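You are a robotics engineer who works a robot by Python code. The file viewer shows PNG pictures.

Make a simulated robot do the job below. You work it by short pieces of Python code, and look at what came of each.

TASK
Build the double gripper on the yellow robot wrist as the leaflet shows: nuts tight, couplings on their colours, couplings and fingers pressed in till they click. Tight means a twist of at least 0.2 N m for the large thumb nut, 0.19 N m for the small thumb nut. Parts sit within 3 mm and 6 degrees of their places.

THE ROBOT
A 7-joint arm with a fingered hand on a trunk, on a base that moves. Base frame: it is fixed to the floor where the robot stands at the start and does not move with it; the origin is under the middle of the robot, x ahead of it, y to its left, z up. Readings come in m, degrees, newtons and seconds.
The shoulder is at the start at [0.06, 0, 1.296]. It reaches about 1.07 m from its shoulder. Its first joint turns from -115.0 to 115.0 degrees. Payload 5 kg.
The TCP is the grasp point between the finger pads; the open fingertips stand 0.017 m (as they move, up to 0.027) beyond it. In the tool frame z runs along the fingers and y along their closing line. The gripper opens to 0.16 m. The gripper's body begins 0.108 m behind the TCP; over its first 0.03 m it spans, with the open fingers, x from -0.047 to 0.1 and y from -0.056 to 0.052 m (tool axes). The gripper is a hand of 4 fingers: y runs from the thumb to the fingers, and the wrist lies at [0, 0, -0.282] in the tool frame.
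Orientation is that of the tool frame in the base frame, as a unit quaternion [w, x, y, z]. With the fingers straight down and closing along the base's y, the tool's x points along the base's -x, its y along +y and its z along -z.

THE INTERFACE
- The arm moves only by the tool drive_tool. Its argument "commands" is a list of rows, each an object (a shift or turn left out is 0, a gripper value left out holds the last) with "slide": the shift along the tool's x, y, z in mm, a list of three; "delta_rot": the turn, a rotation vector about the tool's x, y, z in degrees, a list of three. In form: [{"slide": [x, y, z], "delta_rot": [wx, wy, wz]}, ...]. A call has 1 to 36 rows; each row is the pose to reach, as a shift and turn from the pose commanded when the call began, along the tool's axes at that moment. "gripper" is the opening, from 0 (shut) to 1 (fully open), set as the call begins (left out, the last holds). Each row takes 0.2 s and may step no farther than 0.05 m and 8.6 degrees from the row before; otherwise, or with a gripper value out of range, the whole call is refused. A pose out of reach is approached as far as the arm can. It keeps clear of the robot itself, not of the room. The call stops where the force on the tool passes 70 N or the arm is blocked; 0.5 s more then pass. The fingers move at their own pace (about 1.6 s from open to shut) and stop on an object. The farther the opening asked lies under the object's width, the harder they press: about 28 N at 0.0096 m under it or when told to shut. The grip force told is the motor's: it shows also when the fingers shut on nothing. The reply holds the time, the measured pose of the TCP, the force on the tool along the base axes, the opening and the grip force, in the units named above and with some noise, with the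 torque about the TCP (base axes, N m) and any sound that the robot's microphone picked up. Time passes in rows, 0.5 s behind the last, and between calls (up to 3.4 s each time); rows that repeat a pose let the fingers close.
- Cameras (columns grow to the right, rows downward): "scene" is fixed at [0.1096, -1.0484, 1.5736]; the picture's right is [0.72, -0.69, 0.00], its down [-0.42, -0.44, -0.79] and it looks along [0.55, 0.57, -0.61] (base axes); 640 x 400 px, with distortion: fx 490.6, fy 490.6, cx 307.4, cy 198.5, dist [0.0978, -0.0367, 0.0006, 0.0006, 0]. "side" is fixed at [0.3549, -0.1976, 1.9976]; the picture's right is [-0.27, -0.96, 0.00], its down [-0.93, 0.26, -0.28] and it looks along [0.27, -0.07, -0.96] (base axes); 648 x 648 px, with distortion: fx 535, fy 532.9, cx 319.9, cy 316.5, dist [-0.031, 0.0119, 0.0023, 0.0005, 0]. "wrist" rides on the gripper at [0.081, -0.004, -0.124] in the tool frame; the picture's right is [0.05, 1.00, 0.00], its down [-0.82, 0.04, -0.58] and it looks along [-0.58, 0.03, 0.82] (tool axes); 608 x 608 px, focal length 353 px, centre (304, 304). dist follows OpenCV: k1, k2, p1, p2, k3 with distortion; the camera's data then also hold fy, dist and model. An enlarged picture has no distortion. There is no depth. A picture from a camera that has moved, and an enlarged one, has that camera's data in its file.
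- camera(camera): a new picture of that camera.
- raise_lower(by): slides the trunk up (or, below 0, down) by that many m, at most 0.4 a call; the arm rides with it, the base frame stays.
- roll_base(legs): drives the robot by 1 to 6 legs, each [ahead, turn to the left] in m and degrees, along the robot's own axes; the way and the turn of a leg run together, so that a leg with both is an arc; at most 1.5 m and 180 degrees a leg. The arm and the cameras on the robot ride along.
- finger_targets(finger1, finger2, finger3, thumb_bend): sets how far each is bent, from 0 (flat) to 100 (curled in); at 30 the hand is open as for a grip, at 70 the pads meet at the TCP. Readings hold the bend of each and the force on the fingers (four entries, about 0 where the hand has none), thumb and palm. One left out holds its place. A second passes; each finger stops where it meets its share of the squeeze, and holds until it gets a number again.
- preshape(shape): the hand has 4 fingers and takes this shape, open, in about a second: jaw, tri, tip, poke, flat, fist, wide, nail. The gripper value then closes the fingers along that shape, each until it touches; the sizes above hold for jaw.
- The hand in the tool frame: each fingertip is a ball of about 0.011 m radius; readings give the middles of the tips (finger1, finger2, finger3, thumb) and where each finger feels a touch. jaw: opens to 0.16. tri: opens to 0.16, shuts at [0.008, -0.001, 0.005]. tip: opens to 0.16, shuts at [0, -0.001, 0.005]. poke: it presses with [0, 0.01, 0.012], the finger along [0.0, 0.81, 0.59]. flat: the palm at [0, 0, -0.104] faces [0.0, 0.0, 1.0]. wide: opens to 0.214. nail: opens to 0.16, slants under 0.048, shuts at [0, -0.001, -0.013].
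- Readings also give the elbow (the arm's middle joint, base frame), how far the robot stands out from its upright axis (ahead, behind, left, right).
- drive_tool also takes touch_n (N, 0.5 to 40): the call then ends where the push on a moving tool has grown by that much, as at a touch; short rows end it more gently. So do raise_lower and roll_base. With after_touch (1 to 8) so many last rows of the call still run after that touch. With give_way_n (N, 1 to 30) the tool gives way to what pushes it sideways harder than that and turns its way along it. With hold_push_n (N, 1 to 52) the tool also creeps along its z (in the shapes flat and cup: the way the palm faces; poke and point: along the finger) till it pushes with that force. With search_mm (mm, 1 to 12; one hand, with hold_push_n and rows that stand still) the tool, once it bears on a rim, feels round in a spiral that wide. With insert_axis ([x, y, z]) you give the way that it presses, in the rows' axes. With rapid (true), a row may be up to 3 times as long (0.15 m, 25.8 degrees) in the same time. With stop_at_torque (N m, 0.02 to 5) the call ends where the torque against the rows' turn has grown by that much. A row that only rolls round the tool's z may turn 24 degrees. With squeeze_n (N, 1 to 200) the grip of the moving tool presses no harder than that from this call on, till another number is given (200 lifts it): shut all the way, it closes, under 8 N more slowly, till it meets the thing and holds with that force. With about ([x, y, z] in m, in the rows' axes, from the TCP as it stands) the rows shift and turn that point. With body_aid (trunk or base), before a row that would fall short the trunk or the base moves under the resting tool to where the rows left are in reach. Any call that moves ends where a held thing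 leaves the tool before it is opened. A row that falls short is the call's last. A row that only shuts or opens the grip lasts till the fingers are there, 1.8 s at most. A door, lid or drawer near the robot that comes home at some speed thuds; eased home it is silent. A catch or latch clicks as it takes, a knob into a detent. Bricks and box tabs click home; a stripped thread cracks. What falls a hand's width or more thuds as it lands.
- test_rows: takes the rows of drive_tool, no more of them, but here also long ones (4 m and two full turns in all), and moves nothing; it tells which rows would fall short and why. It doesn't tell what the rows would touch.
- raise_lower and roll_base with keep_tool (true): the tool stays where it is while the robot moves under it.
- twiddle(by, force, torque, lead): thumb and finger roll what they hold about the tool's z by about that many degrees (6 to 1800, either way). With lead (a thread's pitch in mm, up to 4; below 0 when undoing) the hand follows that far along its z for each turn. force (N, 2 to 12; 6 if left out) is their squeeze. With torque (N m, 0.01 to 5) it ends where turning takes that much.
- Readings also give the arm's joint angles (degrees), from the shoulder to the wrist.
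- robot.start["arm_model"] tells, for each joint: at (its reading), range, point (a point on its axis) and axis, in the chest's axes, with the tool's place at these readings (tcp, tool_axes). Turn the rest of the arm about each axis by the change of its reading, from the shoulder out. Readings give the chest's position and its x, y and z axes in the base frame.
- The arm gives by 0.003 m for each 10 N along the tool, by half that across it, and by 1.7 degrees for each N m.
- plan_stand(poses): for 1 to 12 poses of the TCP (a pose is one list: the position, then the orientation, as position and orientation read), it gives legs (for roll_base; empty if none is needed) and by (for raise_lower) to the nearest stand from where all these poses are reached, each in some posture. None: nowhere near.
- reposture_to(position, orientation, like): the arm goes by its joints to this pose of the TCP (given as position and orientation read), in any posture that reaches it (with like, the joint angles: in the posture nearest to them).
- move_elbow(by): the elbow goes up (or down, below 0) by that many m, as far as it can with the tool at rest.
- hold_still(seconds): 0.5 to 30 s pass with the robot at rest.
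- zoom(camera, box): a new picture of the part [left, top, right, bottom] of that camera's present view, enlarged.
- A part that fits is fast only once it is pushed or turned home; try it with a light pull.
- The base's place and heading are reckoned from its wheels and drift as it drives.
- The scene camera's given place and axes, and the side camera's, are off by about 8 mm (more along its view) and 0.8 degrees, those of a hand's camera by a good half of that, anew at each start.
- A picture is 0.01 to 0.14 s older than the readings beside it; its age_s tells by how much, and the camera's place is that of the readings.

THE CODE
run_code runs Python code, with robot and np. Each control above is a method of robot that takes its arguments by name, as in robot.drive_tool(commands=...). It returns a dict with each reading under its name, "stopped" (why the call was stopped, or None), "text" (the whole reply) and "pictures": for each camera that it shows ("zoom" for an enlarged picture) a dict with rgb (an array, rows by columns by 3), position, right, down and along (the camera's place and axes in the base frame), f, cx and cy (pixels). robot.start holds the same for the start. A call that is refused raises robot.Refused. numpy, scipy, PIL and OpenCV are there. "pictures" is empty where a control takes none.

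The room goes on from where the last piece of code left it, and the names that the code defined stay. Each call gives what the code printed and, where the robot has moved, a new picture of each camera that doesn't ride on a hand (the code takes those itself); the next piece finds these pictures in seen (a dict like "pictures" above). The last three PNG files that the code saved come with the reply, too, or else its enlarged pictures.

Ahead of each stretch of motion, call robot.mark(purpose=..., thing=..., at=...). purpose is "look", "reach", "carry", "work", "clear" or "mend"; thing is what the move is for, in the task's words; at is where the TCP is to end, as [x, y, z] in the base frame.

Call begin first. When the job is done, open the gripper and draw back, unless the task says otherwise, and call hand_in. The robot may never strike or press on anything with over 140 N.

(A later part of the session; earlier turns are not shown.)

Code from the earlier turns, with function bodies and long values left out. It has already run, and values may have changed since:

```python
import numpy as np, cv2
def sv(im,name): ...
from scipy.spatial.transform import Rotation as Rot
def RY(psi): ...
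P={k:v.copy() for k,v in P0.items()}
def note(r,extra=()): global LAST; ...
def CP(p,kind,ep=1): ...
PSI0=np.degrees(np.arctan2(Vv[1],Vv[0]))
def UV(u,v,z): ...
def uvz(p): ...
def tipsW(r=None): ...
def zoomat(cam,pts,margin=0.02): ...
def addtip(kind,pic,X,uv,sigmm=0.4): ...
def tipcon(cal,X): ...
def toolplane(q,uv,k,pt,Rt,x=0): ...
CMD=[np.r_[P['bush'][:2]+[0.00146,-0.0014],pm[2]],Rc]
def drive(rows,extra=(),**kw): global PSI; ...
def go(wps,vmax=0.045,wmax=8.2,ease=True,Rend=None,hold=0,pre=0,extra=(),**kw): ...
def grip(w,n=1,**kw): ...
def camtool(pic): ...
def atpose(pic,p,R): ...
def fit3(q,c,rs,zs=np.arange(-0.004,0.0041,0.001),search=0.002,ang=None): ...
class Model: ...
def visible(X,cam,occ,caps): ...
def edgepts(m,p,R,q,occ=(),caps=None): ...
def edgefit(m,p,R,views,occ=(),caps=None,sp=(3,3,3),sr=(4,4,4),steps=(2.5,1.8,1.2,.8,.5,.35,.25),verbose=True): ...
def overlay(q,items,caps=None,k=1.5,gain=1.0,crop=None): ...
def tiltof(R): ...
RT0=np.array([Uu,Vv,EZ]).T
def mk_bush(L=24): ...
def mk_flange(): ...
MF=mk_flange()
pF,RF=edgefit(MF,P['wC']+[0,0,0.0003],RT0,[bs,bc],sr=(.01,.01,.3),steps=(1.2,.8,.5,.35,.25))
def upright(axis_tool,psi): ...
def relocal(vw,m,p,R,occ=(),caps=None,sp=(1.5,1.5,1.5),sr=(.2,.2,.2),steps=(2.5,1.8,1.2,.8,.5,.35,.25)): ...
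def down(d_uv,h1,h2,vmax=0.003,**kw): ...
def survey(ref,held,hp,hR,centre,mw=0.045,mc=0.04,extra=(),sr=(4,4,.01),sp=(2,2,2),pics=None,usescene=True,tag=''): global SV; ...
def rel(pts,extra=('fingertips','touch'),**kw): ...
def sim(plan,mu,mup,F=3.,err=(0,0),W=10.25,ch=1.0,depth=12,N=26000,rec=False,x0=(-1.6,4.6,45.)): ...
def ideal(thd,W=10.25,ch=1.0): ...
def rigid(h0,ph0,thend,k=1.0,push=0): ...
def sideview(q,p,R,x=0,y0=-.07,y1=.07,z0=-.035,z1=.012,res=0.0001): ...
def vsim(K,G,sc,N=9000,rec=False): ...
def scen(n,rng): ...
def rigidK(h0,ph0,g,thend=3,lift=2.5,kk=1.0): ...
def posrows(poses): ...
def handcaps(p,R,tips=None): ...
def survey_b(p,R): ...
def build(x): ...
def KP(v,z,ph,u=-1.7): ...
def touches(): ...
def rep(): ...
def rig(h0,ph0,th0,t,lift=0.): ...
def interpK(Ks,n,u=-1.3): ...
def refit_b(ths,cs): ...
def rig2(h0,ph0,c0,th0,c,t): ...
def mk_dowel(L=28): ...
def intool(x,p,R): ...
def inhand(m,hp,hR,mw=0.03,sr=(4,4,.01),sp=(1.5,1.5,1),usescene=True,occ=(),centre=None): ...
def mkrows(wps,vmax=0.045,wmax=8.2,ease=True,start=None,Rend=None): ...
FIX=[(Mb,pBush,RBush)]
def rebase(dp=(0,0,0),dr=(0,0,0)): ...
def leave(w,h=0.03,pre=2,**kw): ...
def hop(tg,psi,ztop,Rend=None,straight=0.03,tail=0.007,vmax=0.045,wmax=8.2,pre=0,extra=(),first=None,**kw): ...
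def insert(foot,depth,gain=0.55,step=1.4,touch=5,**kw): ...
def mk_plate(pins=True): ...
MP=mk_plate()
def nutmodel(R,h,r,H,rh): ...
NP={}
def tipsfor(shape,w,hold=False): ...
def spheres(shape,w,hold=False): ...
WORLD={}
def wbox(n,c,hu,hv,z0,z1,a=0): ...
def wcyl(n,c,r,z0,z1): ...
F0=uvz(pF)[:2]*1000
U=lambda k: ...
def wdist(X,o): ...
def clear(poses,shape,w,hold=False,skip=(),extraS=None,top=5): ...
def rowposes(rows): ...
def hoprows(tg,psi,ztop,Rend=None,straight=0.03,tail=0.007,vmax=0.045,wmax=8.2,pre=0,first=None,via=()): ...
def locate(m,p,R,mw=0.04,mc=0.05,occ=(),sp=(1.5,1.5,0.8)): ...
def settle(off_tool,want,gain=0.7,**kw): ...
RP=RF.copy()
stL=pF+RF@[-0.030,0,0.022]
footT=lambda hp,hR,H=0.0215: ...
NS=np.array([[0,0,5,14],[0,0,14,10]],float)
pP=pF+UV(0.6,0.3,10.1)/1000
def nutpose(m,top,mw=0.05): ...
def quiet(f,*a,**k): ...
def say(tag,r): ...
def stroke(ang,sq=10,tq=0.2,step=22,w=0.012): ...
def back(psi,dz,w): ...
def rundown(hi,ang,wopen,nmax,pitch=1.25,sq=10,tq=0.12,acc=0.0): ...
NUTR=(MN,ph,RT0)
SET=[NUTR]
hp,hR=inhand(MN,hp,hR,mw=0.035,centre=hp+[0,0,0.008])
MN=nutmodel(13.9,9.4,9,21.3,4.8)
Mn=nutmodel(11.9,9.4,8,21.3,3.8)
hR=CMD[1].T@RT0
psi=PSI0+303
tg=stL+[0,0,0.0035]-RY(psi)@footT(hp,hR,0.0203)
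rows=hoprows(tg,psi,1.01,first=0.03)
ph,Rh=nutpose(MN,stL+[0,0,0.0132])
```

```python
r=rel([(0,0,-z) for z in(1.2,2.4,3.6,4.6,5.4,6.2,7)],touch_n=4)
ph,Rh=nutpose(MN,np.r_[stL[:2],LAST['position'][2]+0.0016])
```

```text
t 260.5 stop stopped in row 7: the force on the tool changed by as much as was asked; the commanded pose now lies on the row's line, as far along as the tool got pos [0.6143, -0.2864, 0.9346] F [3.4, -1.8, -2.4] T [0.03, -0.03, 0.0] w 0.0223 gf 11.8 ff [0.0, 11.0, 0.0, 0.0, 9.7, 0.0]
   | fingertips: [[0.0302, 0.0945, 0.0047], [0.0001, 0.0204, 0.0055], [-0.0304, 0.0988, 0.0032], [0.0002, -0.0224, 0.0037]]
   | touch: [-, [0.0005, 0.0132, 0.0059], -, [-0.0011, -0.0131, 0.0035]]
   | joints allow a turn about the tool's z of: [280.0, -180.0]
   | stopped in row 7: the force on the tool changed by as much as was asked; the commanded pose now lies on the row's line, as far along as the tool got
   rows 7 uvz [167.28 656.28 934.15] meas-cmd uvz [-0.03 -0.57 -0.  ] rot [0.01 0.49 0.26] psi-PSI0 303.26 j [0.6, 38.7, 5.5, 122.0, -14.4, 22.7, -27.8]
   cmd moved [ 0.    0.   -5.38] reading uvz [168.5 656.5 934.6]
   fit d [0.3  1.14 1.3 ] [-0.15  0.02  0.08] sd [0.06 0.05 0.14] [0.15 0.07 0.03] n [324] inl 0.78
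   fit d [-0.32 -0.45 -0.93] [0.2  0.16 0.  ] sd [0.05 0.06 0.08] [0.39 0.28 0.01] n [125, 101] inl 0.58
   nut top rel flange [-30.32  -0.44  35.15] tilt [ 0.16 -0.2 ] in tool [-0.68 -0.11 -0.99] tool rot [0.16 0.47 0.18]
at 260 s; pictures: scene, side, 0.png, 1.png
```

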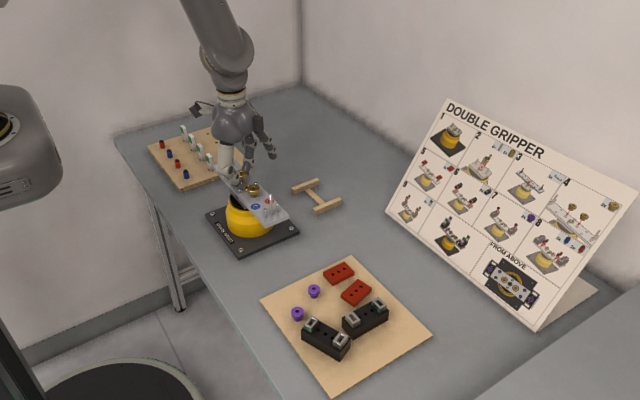

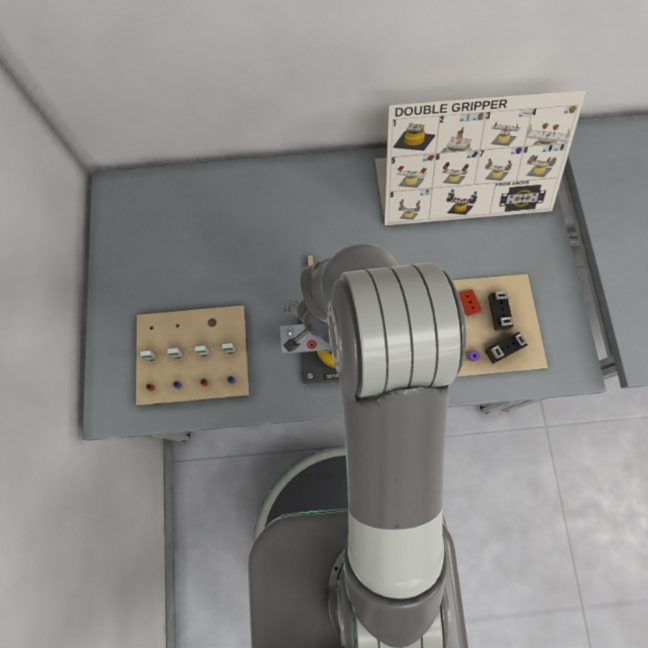

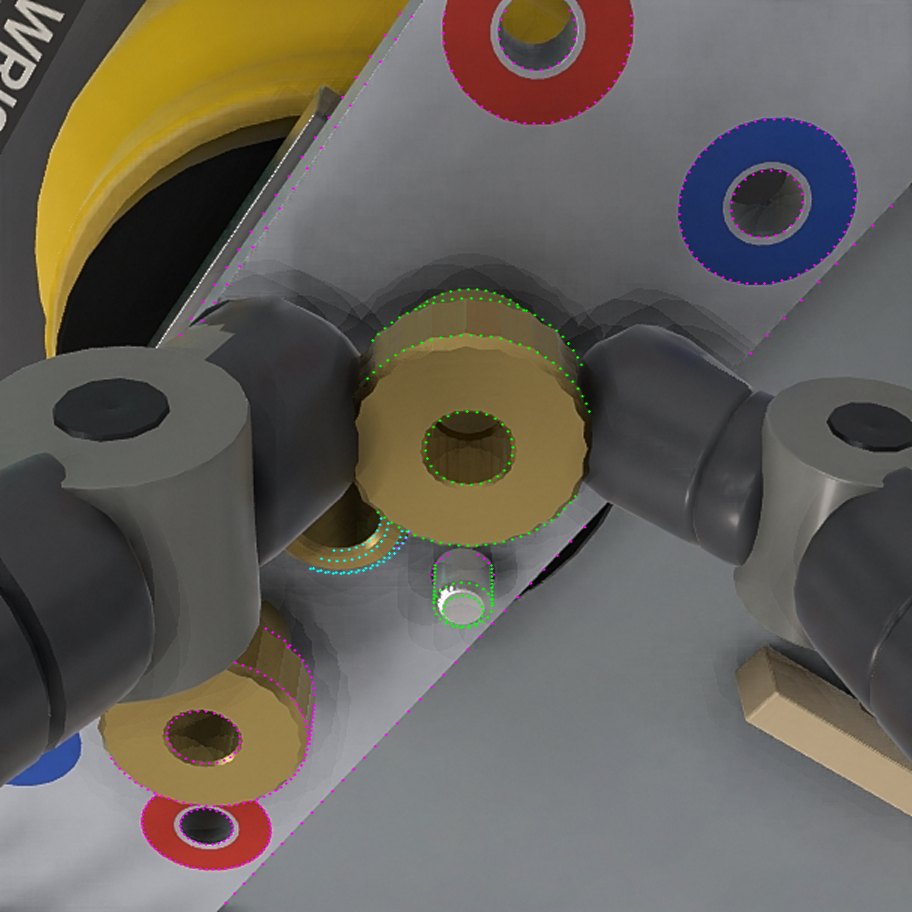

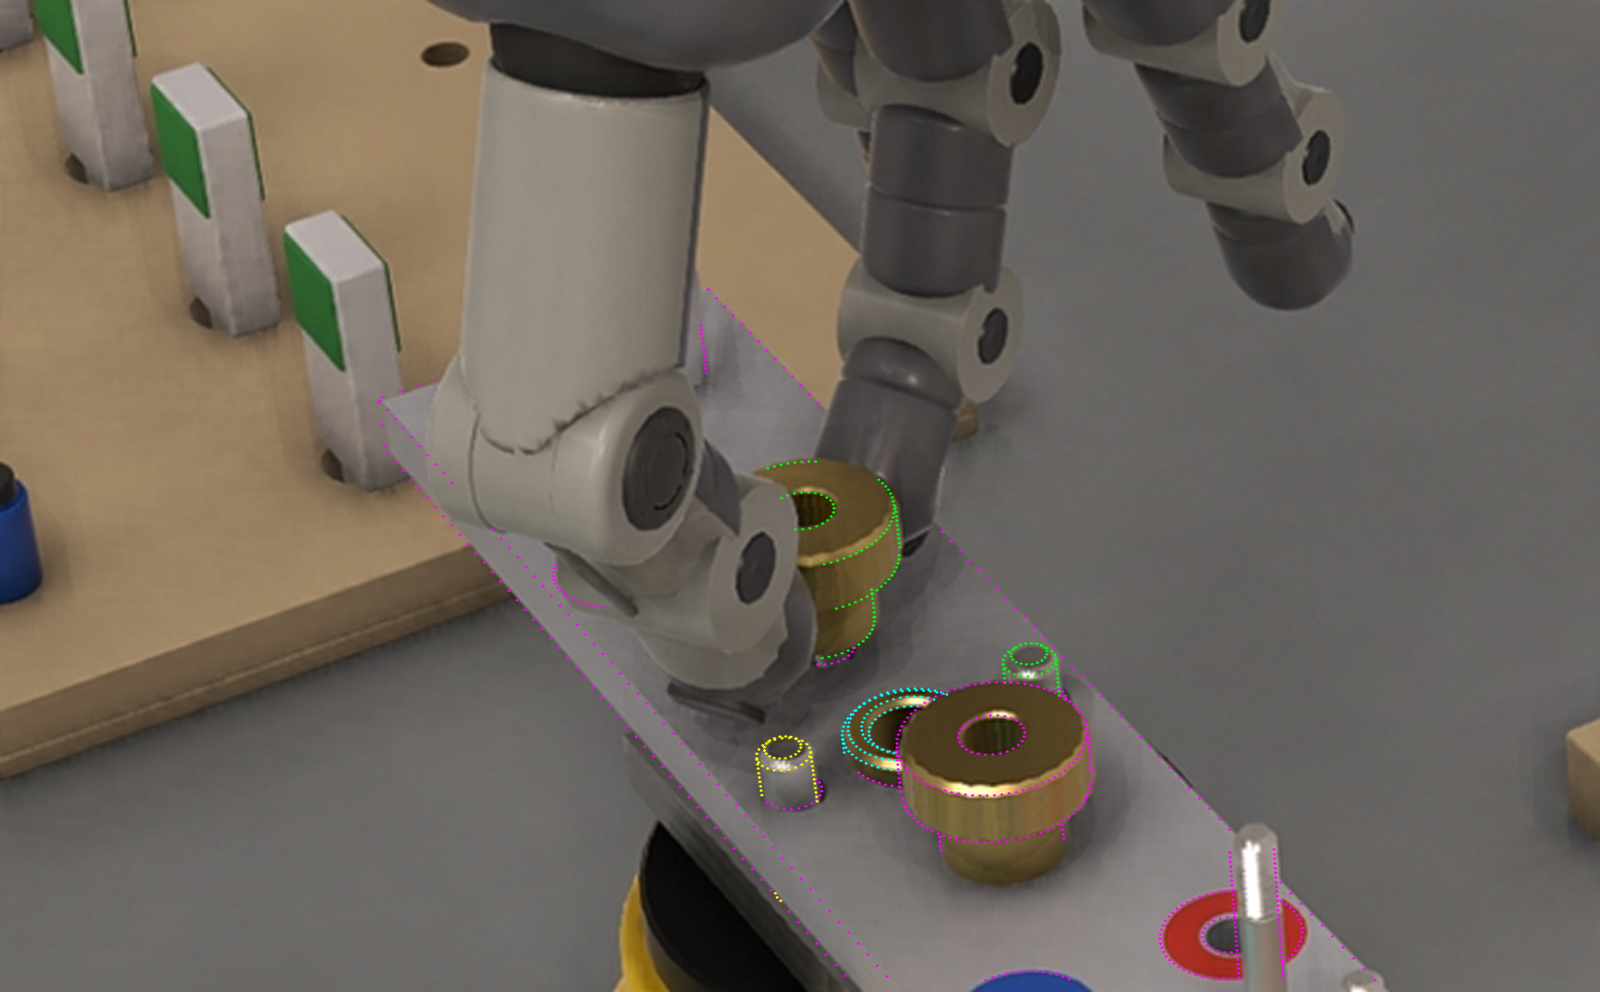

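```python
robot.mark(purpose='work',thing='large thumb nut',at=[float(x) for x in np.r_[CMD[0][:2],0.931]])
r=rundown(PSI0+303,67,0.034,4,acc=-1.2)
ph,Rh=nutpose(MN,ph-[0,0,0.0009])
```

```text
turn t 261.9 stop None psi 236.0 F [0.1, -1.4, -2.1] Tz 0.02 w 0.0207 ff [0.1, 8.9, 0.1, 0.0, 7.8, 0.0] touch [[-1.0, 13.0, 7.0], [0.0, -13.0, 4.0]]
back t 264.2 stop None psi 303.0 F [0.9, 0.0, -0.3] Tz -0.01 w 0.0332 ff [0.0, 0.0, 0.1, 0.1, 0.0, 0.0] touch [None, None]
turn t 265.9 stop None psi 236.0 F [2.1, 2.2, 0.6] Tz 0.02 w 0.0233 ff [0.0, 7.3, 0.1, 0.0, 7.3, 0.0] touch [[0.0, 13.0, 6.0], [0.0, -12.0, 4.0]]
back t 268.0 stop None psi 303.0 F [0.3, 0.5, 1.0] Tz 0.03 w 0.034 ff [0.0, 0.0, 0.1, 0.0, 0.0, 0.1] touch [None, None]
turn t 269.7 stop None psi 236.0 F [2.4, 0.9, 0.3] Tz 0.01 w 0.0235 ff [0.0, 8.6, 0.0, 0.0, 7.7, 0.0] touch [[0.0, 13.0, 6.0], [-0.0, -13.0, 3.0]]
back t 271.8 stop None psi 303.0 F [-0.4, -0.2, 0.1] Tz -0.01 w 0.0343 ff [0.0, 0.0, 0.0, 0.1, 0.0, 0.0] touch [None, None]
turn t 274.1 stop None psi 236.0 F [1.5, 1.3, -0.6] Tz 0.04 w 0.0247 ff [0.0, 7.8, 0.1, 0.0, 7.9, 0.0] touch [[0.0, 14.0, 6.0], [1.0, -15.0, 3.0]]
back t 276.2 stop None psi 303.0 F [-0.4, -0.4, -0.2] Tz -0.02 w 0.0334 ff [0.1, 0.0, 0.0, 0.0, 0.1, 0.1] touch [None, None]
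   fit d [-0.73  0.31  0.07] [-0.12  0.03  0.08] sd [0.05 0.04 0.13] [0.14 0.07 0.03] n [336] inl 0.82
   fit d [ 0.02 -0.03  0.26] [ 0.1   0.11 -0.  ] sd [0.04 0.04 0.07] [0.33 0.26 0.01] n [179, 142] inl 0.55
   nut top rel flange [-30.3   -0.46  34.51] tilt [ 0.11 -0.1 ] in tool [-1.19  0.68  0.08] tool rot [0.08 0.29 0.59]
at 276 s; pictures: scene, side, 0.png, 1.png
```

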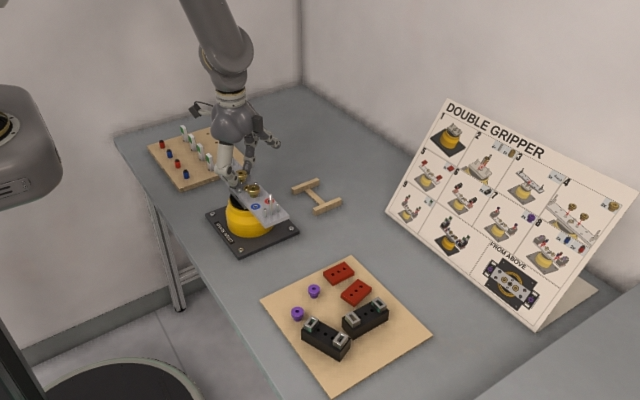

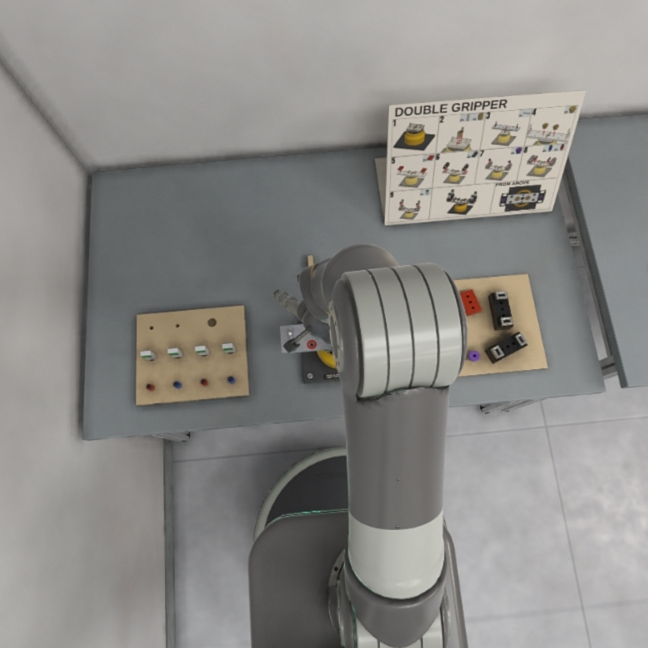

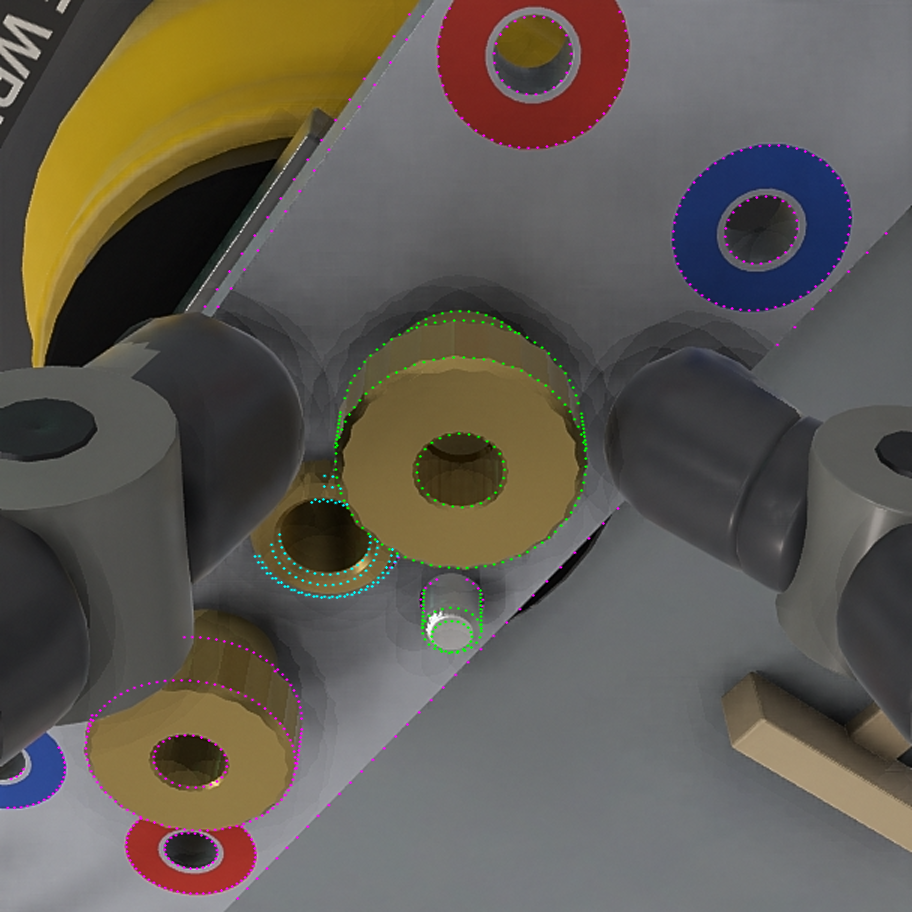

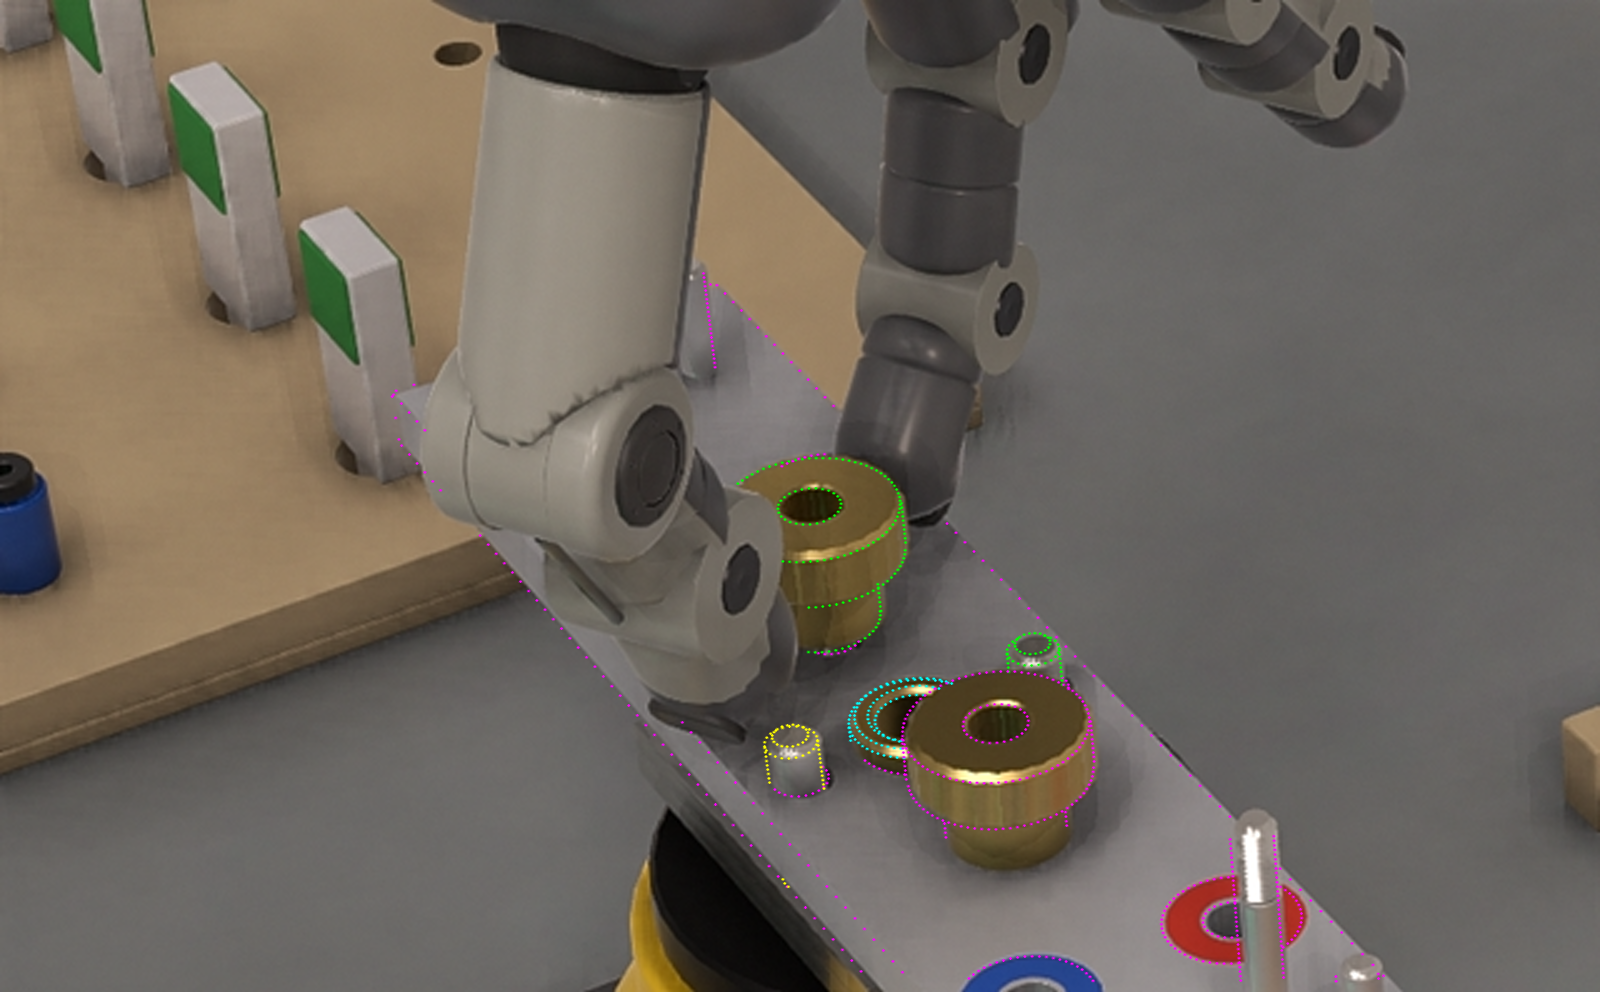

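```python
r=rundown(PSI0+303,67,0.034,17,acc=-0.5)
ph,Rh=nutpose(MN,ph-[0,0,0.0038])
def tighten(hi,ang,wopen,nmax,sq=18,tq=0.28):
    for i in range(nmax):
        r=stroke(ang,sq=sq,tq=tq,step=8.3)
        print('   T',r['ft_torque'],[l for l in r['text'].split('\n') if 'sound' in l or 'heard' in l])
        if r['stopped'] or abs(r['ft_torque'][2])>0.2: return r
        r=back(hi,0,wopen)
if r is None:
    r=tighten(PSI0+303,67,0.034,4)
    ph,Rh=nutpose(MN,ph-[0,0,0.0003])
```

```text
turn t 278.5 stop None psi 236.0 F [0.9, 0.4, 0.3] Tz 0.06 w 0.0231 ff [0.1, 8.9, 0.1, 0.0, 7.4, 0.0] touch [[-0.0, 13.0, 7.0], [0.0, -13.0, 2.0]]
back t 280.8 stop None psi 303.0 F [-0.4, -0.1, 0.7] Tz 0.02 w 0.0339 ff [0.1, 0.0, 0.0, 0.1, 0.1, 0.1] touch [None, None]
turn t 282.9 stop None psi 236.0 F [2.6, -0.4, -0.6] Tz 0.02 w 0.0243 ff [0.0, 9.8, 0.1, 0.0, 7.3, 0.1] touch [[-0.0, 14.0, 6.0], [-0.0, -14.0, 4.0]]
back t 285.0 stop None psi 303.0 F [0.6, 0.1, 0.0] Tz 0.01 w 0.0348 ff [0.0, 0.0, 0.1, 0.0, 0.1, 0.1] touch [None, None]
turn t 287.4 stop None psi 236.0 F [-0.4, -1.4, 1.2] Tz 0.02 w 0.0239 ff [0.0, 8.6, 0.0, 0.1, 8.1, 0.0] touch [[-0.0, 14.0, 6.0], [0.0, -12.0, 3.0]]
back t 289.7 stop None psi 303.0 F [1.0, 0.1, 0.3] Tz 0.0 w 0.0334 ff [0.0, 0.1, 0.1, 0.0, 0.1, 0.0] touch [None, None]
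turn t 291.6 stop None psi 236.0 F [3.4, -1.3, -0.2] Tz 0.02 w 0.026 ff [0.1, 8.1, 0.1, 0.0, 5.6, 0.0] touch [[1.0, 13.0, 5.0], [-1.0, -12.0, 3.0]]
back t 293.7 stop None psi 303.0 F [0.2, -0.3, -0.2] Tz 0.0 w 0.0338 ff [0.1, 0.0, 0.1, 0.0, 0.0, 0.0] touch [None, None]
turn t 295.8 stop None psi 236.0 F [1.6, 1.4, 0.0] Tz 0.03 w 0.0244 ff [0.0, 8.0, 0.1, 0.0, 7.9, 0.0] touch [[-2.0, 15.0, 7.0], [2.0, -14.0, 2.0]]
back t 297.8 stop None psi 303.0 F [0.0, 0.4, -0.7] Tz 0.03 w 0.0344 ff [0.2, 0.1, 0.0, 0.0, 0.1, 0.0] touch [None, None]
turn t 299.7 stop None psi 236.0 F [2.4, 1.9, 0.5] Tz 0.05 w 0.0241 ff [0.1, 7.5, 0.0, 0.0, 7.5, 0.0] touch [[-0.0, 14.0, 6.0], [-0.0, -13.0, 4.0]]
back t 301.8 stop None psi 303.0 F [0.2, 0.3, -0.3] Tz 0.01 w 0.0342 ff [0.0, 0.1, 0.0, 0.0, 0.0, 0.0] touch [None, None]
turn t 303.9 stop None psi 236.0 F [2.8, 0.2, 1.0] Tz 0.03 w 0.024 ff [0.0, 7.9, 0.0, 0.0, 6.2, 0.1] touch [[1.0, 14.0, 6.0], [-2.0, -13.0, 4.0]]
back t 306.0 stop None psi 303.0 F [-0.8, 0.1, 0.0] Tz -0.03 w 0.0344 ff [0.1, 0.1, 0.0, 0.1, 0.0, 0.0] touch [None, None]
turn t 308.3 stop None psi 236.0 F [0.5, 0.6, 0.3] Tz 0.03 w 0.0255 ff [0.1, 7.7, 0.0, 0.0, 7.5, 0.0] touch [[-0.0, 13.0, 5.0], [2.0, -14.0, 4.0]]
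back t 310.5 stop None psi 303.0 F [0.6, -0.2, -0.2] Tz 0.01 w 0.035 ff [0.0, 0.0, 0.1, 0.0, 0.1, 0.0] touch [None, None]
turn t 312.6 stop None psi 236.0 F [3.2, 0.9, 0.0] Tz 0.03 w 0.024 ff [0.0, 8.7, 0.0, 0.0, 7.2, 0.1] touch [[-0.0, 14.0, 6.0], [0.0, -11.0, 2.0]]
back t 314.7 stop None psi 303.0 F [0.7, 0.6, -0.1] Tz 0.0 w 0.0343 ff [0.0, 0.0, 0.0, 0.0, 0.1, 0.0] touch [None, None]
turn t 316.6 stop None psi 236.0 F [3.4, 1.2, 0.7] Tz 0.02 w 0.0251 ff [0.1, 8.3, 0.1, 0.0, 7.1, 0.1] touch [[-0.0, 15.0, 6.0], [-0.0, -13.0, 3.0]]
back t 318.6 stop None psi 303.0 F [-0.4, 0.3, 0.2] Tz 0.0 w 0.0323 ff [0.0, 0.0, 0.0, 0.0, 0.1, 0.1] touch [None, None]
turn t 320.7 stop None psi 236.0 F [3.8, 1.3, -0.5] Tz 0.01 w 0.0193 ff [0.0, 9.9, 0.1, 0.0, 8.3, 0.1] touch [[-0.0, 13.0, 8.0], [0.0, -13.0, 4.0]]
back t 323.2 stop None psi 303.0 F [0.6, 0.2, 0.1] Tz -0.05 w 0.0333 ff [0.0, 0.1, 0.1, 0.1, 0.1, 0.0] touch [None, None]
turn t 325.2 stop None psi 236.0 F [2.1, -0.9, 0.6] Tz 0.05 w 0.0228 ff [0.0, 8.4, 0.0, 0.0, 6.1, 0.0] touch [[0.0, 13.0, 6.0], [-2.0, -13.0, 4.0]]
back t 327.5 stop None psi 303.0 F [0.4, -0.3, 0.3] Tz -0.01 w 0.0333 ff [0.0, 0.1, 0.0, 0.0, 0.1, 0.0] touch [None, None]
turn t 329.6 stop None psi 236.0 F [2.8, 0.1, -0.1] Tz 0.08 w 0.023 ff [0.0, 9.9, 0.0, 0.1, 7.5, 0.0] touch [[-2.0, 14.0, 6.0], [2.0, -13.0, 4.0]]
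back t 331.7 stop None psi 303.0 F [-0.6, -0.4, -0.6] Tz -0.01 w 0.0334 ff [0.0, 0.0, 0.0, 0.1, 0.1, 0.1] touch [None, None]
turn t 333.8 stop None psi 236.0 F [1.2, -1.1, 0.0] Tz 0.04 w 0.0227 ff [0.0, 9.4, 0.0, 0.1, 7.1, 0.0] touch [[1.0, 13.0, 6.0], [-2.0, -13.0, 4.0]]
back t 336.2 stop None psi 303.0 F [0.7, 0.0, -0.7] Tz 0.02 w 0.0331 ff [0.0, 0.1, 0.0, 0.1, 0.0, 0.1] touch [None, None]
turn t 338.1 stop None psi 236.0 F [3.0, 2.8, 0.1] Tz 0.06 w 0.0247 ff [0.0, 8.2, 0.0, 0.1, 7.7, 0.0] touch [[-2.0, 14.0, 6.0], [1.0, -15.0, 3.0]]
back t 340.6 stop None psi 303.0 F [0.3, 0.1, -0.7] Tz 0.04 w 0.0337 ff [0.0, 0.1, 0.0, 0.0, 0.0, 0.1] touch [None, None]
turn t 342.7 stop None psi 236.0 F [1.4, 1.4, -0.4] Tz 0.04 w 0.0222 ff [0.0, 9.3, 0.1, 0.0, 8.8, 0.1] touch [[1.0, 13.0, 6.0], [-1.0, -13.0, 4.0]]
back t 345.0 stop None psi 303.0 F [1.0, 0.6, 0.2] Tz 0.01 w 0.0326 ff [0.0, 0.1, 0.0, 0.0, 0.1, 0.0] touch [None, None]
turn t 346.9 stop None psi 236.0 F [0.5, 0.2, -0.3] Tz 0.01 w 0.0238 ff [0.0, 8.5, 0.0, 0.1, 8.3, 0.0] touch [[-2.0, 14.0, 6.0], [1.0, -13.0, 4.0]]
back t 349.1 stop None psi 303.0 F [-0.2, 0.6, 0.2] Tz -0.01 w 0.0334 ff [0.0, 0.0, 0.0, 0.1, 0.0, 0.1] touch [None, None]
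   fit d [0.45 1.13 0.04] [-0.08 -0.02  0.14] sd [0.05 0.04 0.12] [0.14 0.07 0.03] n [345] inl 0.78
   fit d [0.01 0.01 0.02] [ 0.31 -0.09 -0.  ] sd [0.04 0.05 0.07] [0.39 0.33 0.01] n [165, 124] inl 0.53
   nut top rel flange [-30.28  -0.45  30.73] tilt [-0.09 -0.31] in tool [-1.23  0.83  0.21] tool rot [-0.11  0.17 -0.04]
turn t 352.6 stop None psi 236.0 F [0.8, 2.0, -0.4] Tz 0.01 w 0.0226 ff [0.1, 15.1, 0.1, 0.0, 14.9, 0.0] touch [[1.0, 13.0, 6.0], [-1.0, -13.0, 2.0]]
   T [-0.03, -0.06, 0.01] []
back t 354.9 stop None psi 303.0 F [0.4, 0.1, -1.9] Tz 0.03 w 0.0338 ff [0.1, 0.1, 0.1, 0.0, 0.1, 0.0] touch [None, None]
turn t 357.7 stop None psi 236.0 F [1.9, -1.8, -0.3] Tz 0.03 w 0.0258 ff [0.1, 15.0, 0.0, 0.0, 12.8, 0.1] touch [[-2.0, 13.0, 5.0], [1.0, -13.0, 2.0]]
   T [-0.05, -0.07, 0.03] []
back t 361.5 stop None psi 303.0 F [-0.2, 0.6, 0.2] Tz 0.01 w 0.0338 ff [0.0, 0.1, 0.1, 0.0, 0.0, 0.1] touch [None, None]
turn t 364.5 stop None psi 236.0 F [0.4, -0.3, -0.2] Tz 0.22 w 0.0207 ff [0.0, 17.2, 0.0, 0.1, 17.2, 0.0] touch [[0.0, 14.0, 6.0], [0.0, -12.0, 4.0]]
   T [-0.01, -0.02, 0.22] []
   fit d [0.14 0.59 0.4 ] [0.11 0.11 0.04] sd [0.05 0.04 0.11] [0.13 0.07 0.03] n [322] inl 0.77
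   fit d [ 0.02  0.25 -0.1 ] [ 0.34  0.46 -0.  ] sd [0.05 0.05 0.07] [0.38 0.34 0.01] n [111, 119] inl 0.67
   nut top rel flange [-30.26  -0.21  30.34] tilt [ 0.46 -0.34] in tool [-0.7   1.07  1.49] tool rot [0.11 0.31 0.08]
at 364 s; pictures: scene, side, 0.png, 1.png
```

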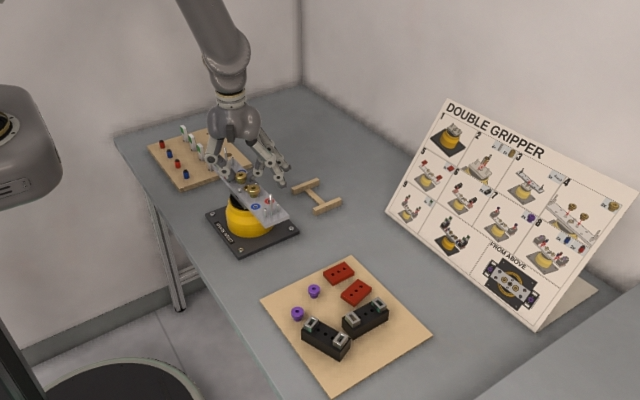

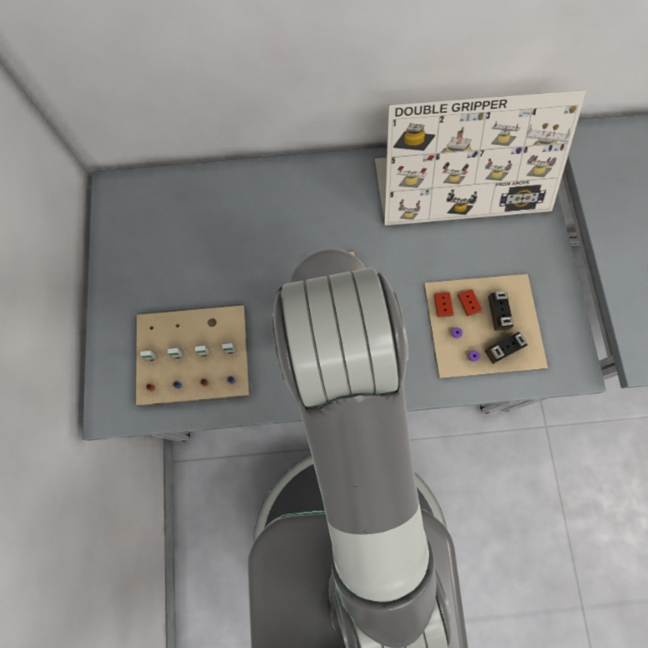

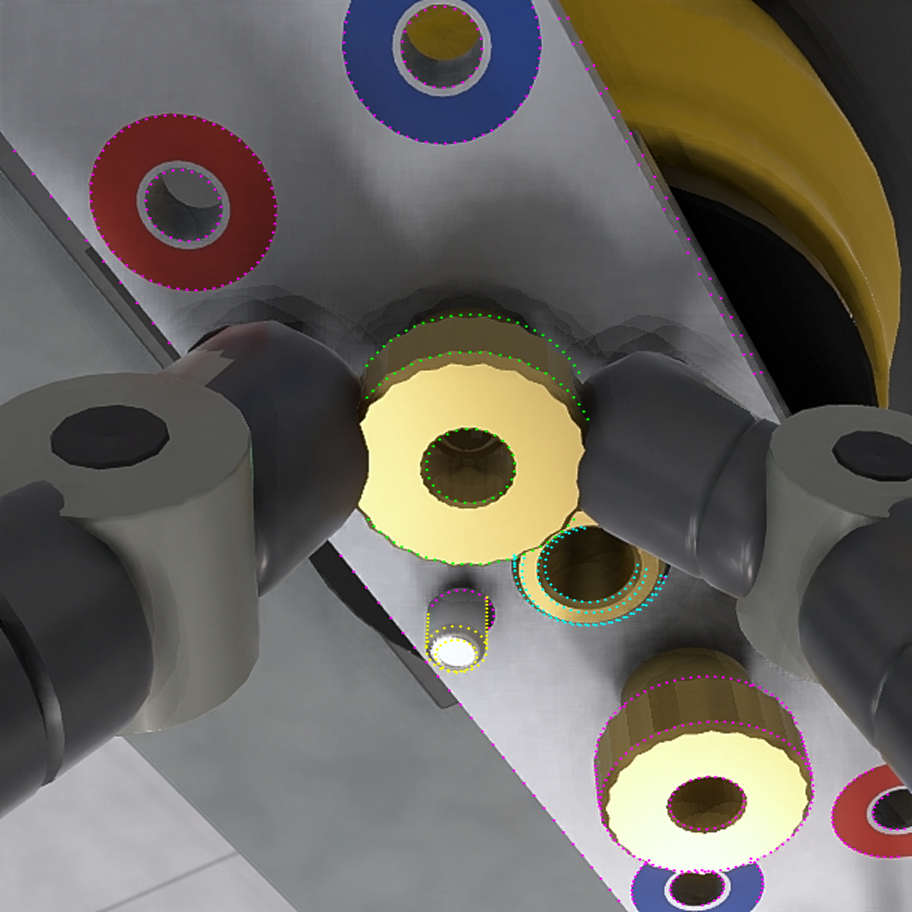

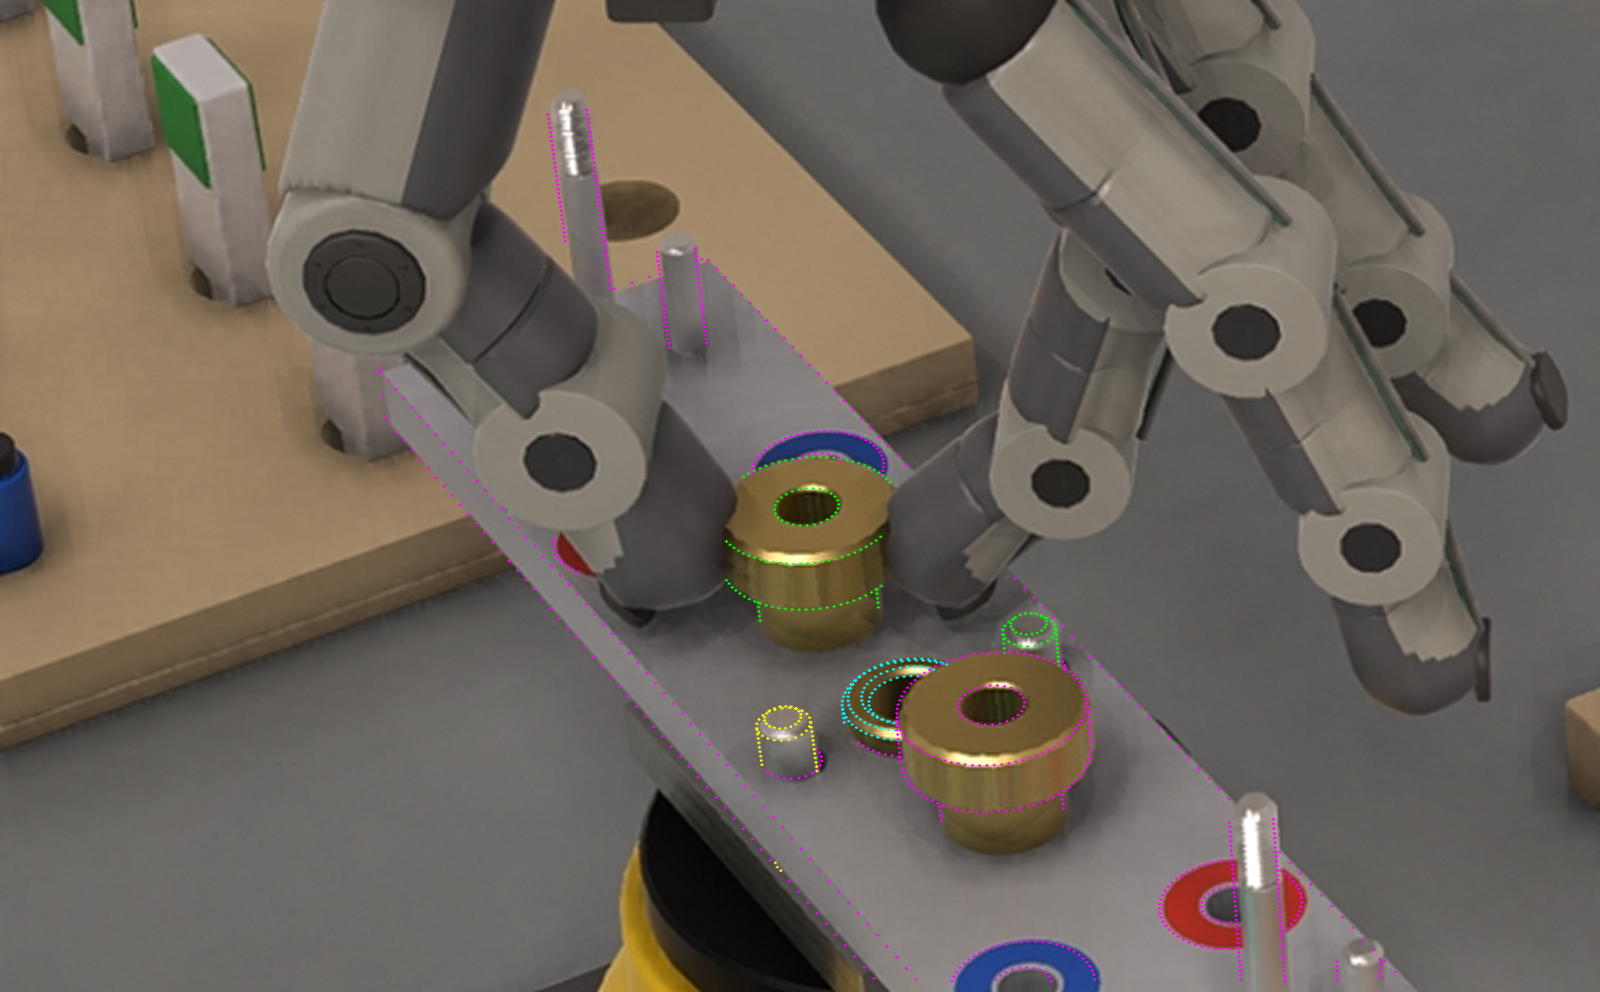

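```python
r=quiet(drive,[dict(delta_rot=[0,0,float(a)]) for a in(1.5,3,4.5,6,7.5,9)],stop_at_torque=0.08);say('turn',r);print(r['ft_torque'],r['text'][-200:])
```

```text
turn t 365.8 stop None psi 227.0 F [2.4, -0.4, 0.4] Tz 0.29 w 0.0207 ff [0.0, 19.0, 0.0, 0.1, 17.4, 0.0] touch [[-1.0, 14.0, 5.0], [0.0, -12.0, 4.0]]
[-0.02, -0.07, 0.29] ing: [0.1171, -0.2239, -11.7]
stands out: [0.613, 0.302, 0.345, 0.345]
chest position: [0.1186, -0.2235, 1.2951]
chest axes: [[0.9804, -0.1969, -0.0003], [0.1969, 0.9804, 0.0], [0.0003, -0.0001, 1.0]]
at 366 s; pictures: scene, side
```

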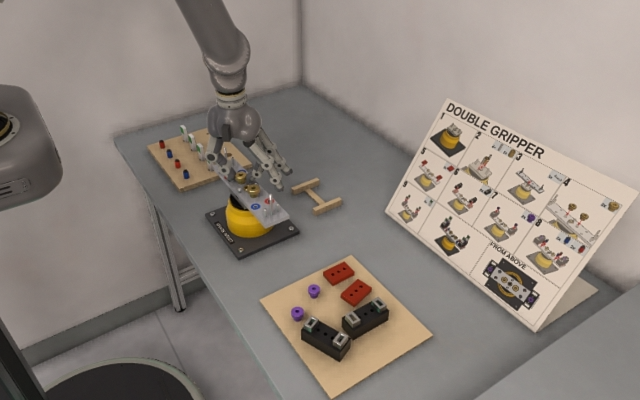

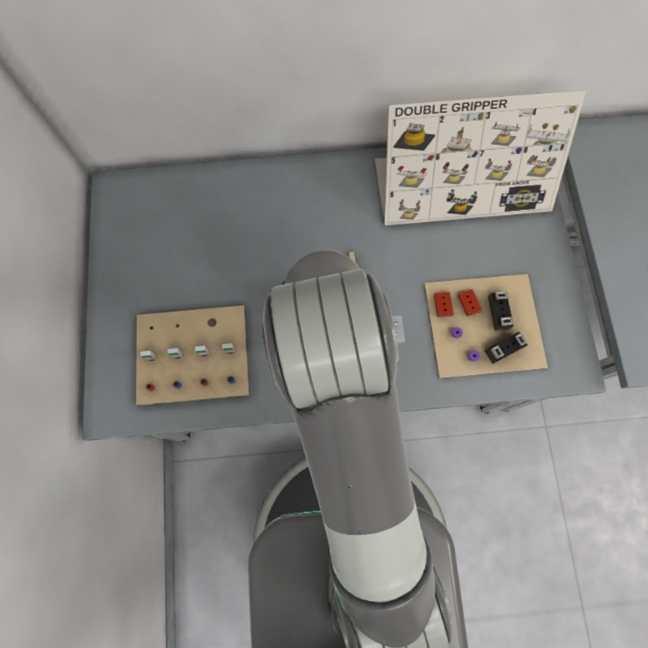

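```python
NUTL=(MN,ph,RT0);SET=[NUTR,NUTL];wcyl('nutL',F0+[-30,0],14,910,931.2)
zs=zoomat('side',[P['tFL'],P['tNR'],P['tFR'],P['tNL']],0.0);vs=CP(zs,'side')
zc=zoomat('scene',[P['s1C'],P['g1C'],P['g2C'],P['n1']],0.05);vc=CP(zc,'scene')
def mk_spacer(h=12):
    m=Model();m.box(18,28,-h,0)
    for y in(-15,0,15): m.circle(3.6,0,(0,y))
    return m
def mk_body(h=28,sh=11.6):
    m=Model();m.box(18,42,-h,0)
    for y in(-15,0,15): m.circle(3.5,0,(0,y))
    for y in(-31,31):
        m.box(12.5,8.5,0,sh,(0,y));m.rectangle(9,5,sh,(0,y))
    return m
MS=mk_spacer();MG=mk_body()
RZ=lambda a:RT0@Rot.from_euler('z',a,degrees=True).as_matrix()
it=[(MS,P['s1C'],RZ(0)),(MS,P['s2C'],RZ(14.1)),(MG,P['g1C']+UV(0.003,-0.026,0),RZ(0)),(MG,P['g2C'],RZ(-67.7)),(Mn,NP['n1'],RT0),(Mn,NP['n2'],RT0)]
sv(overlay(vs,it,[],k=2),'0.png');sv(overlay(vc,it,[],k=2.5),'1.png')
```

```text
at 366 s; pictures: 0.png, 1.png
```

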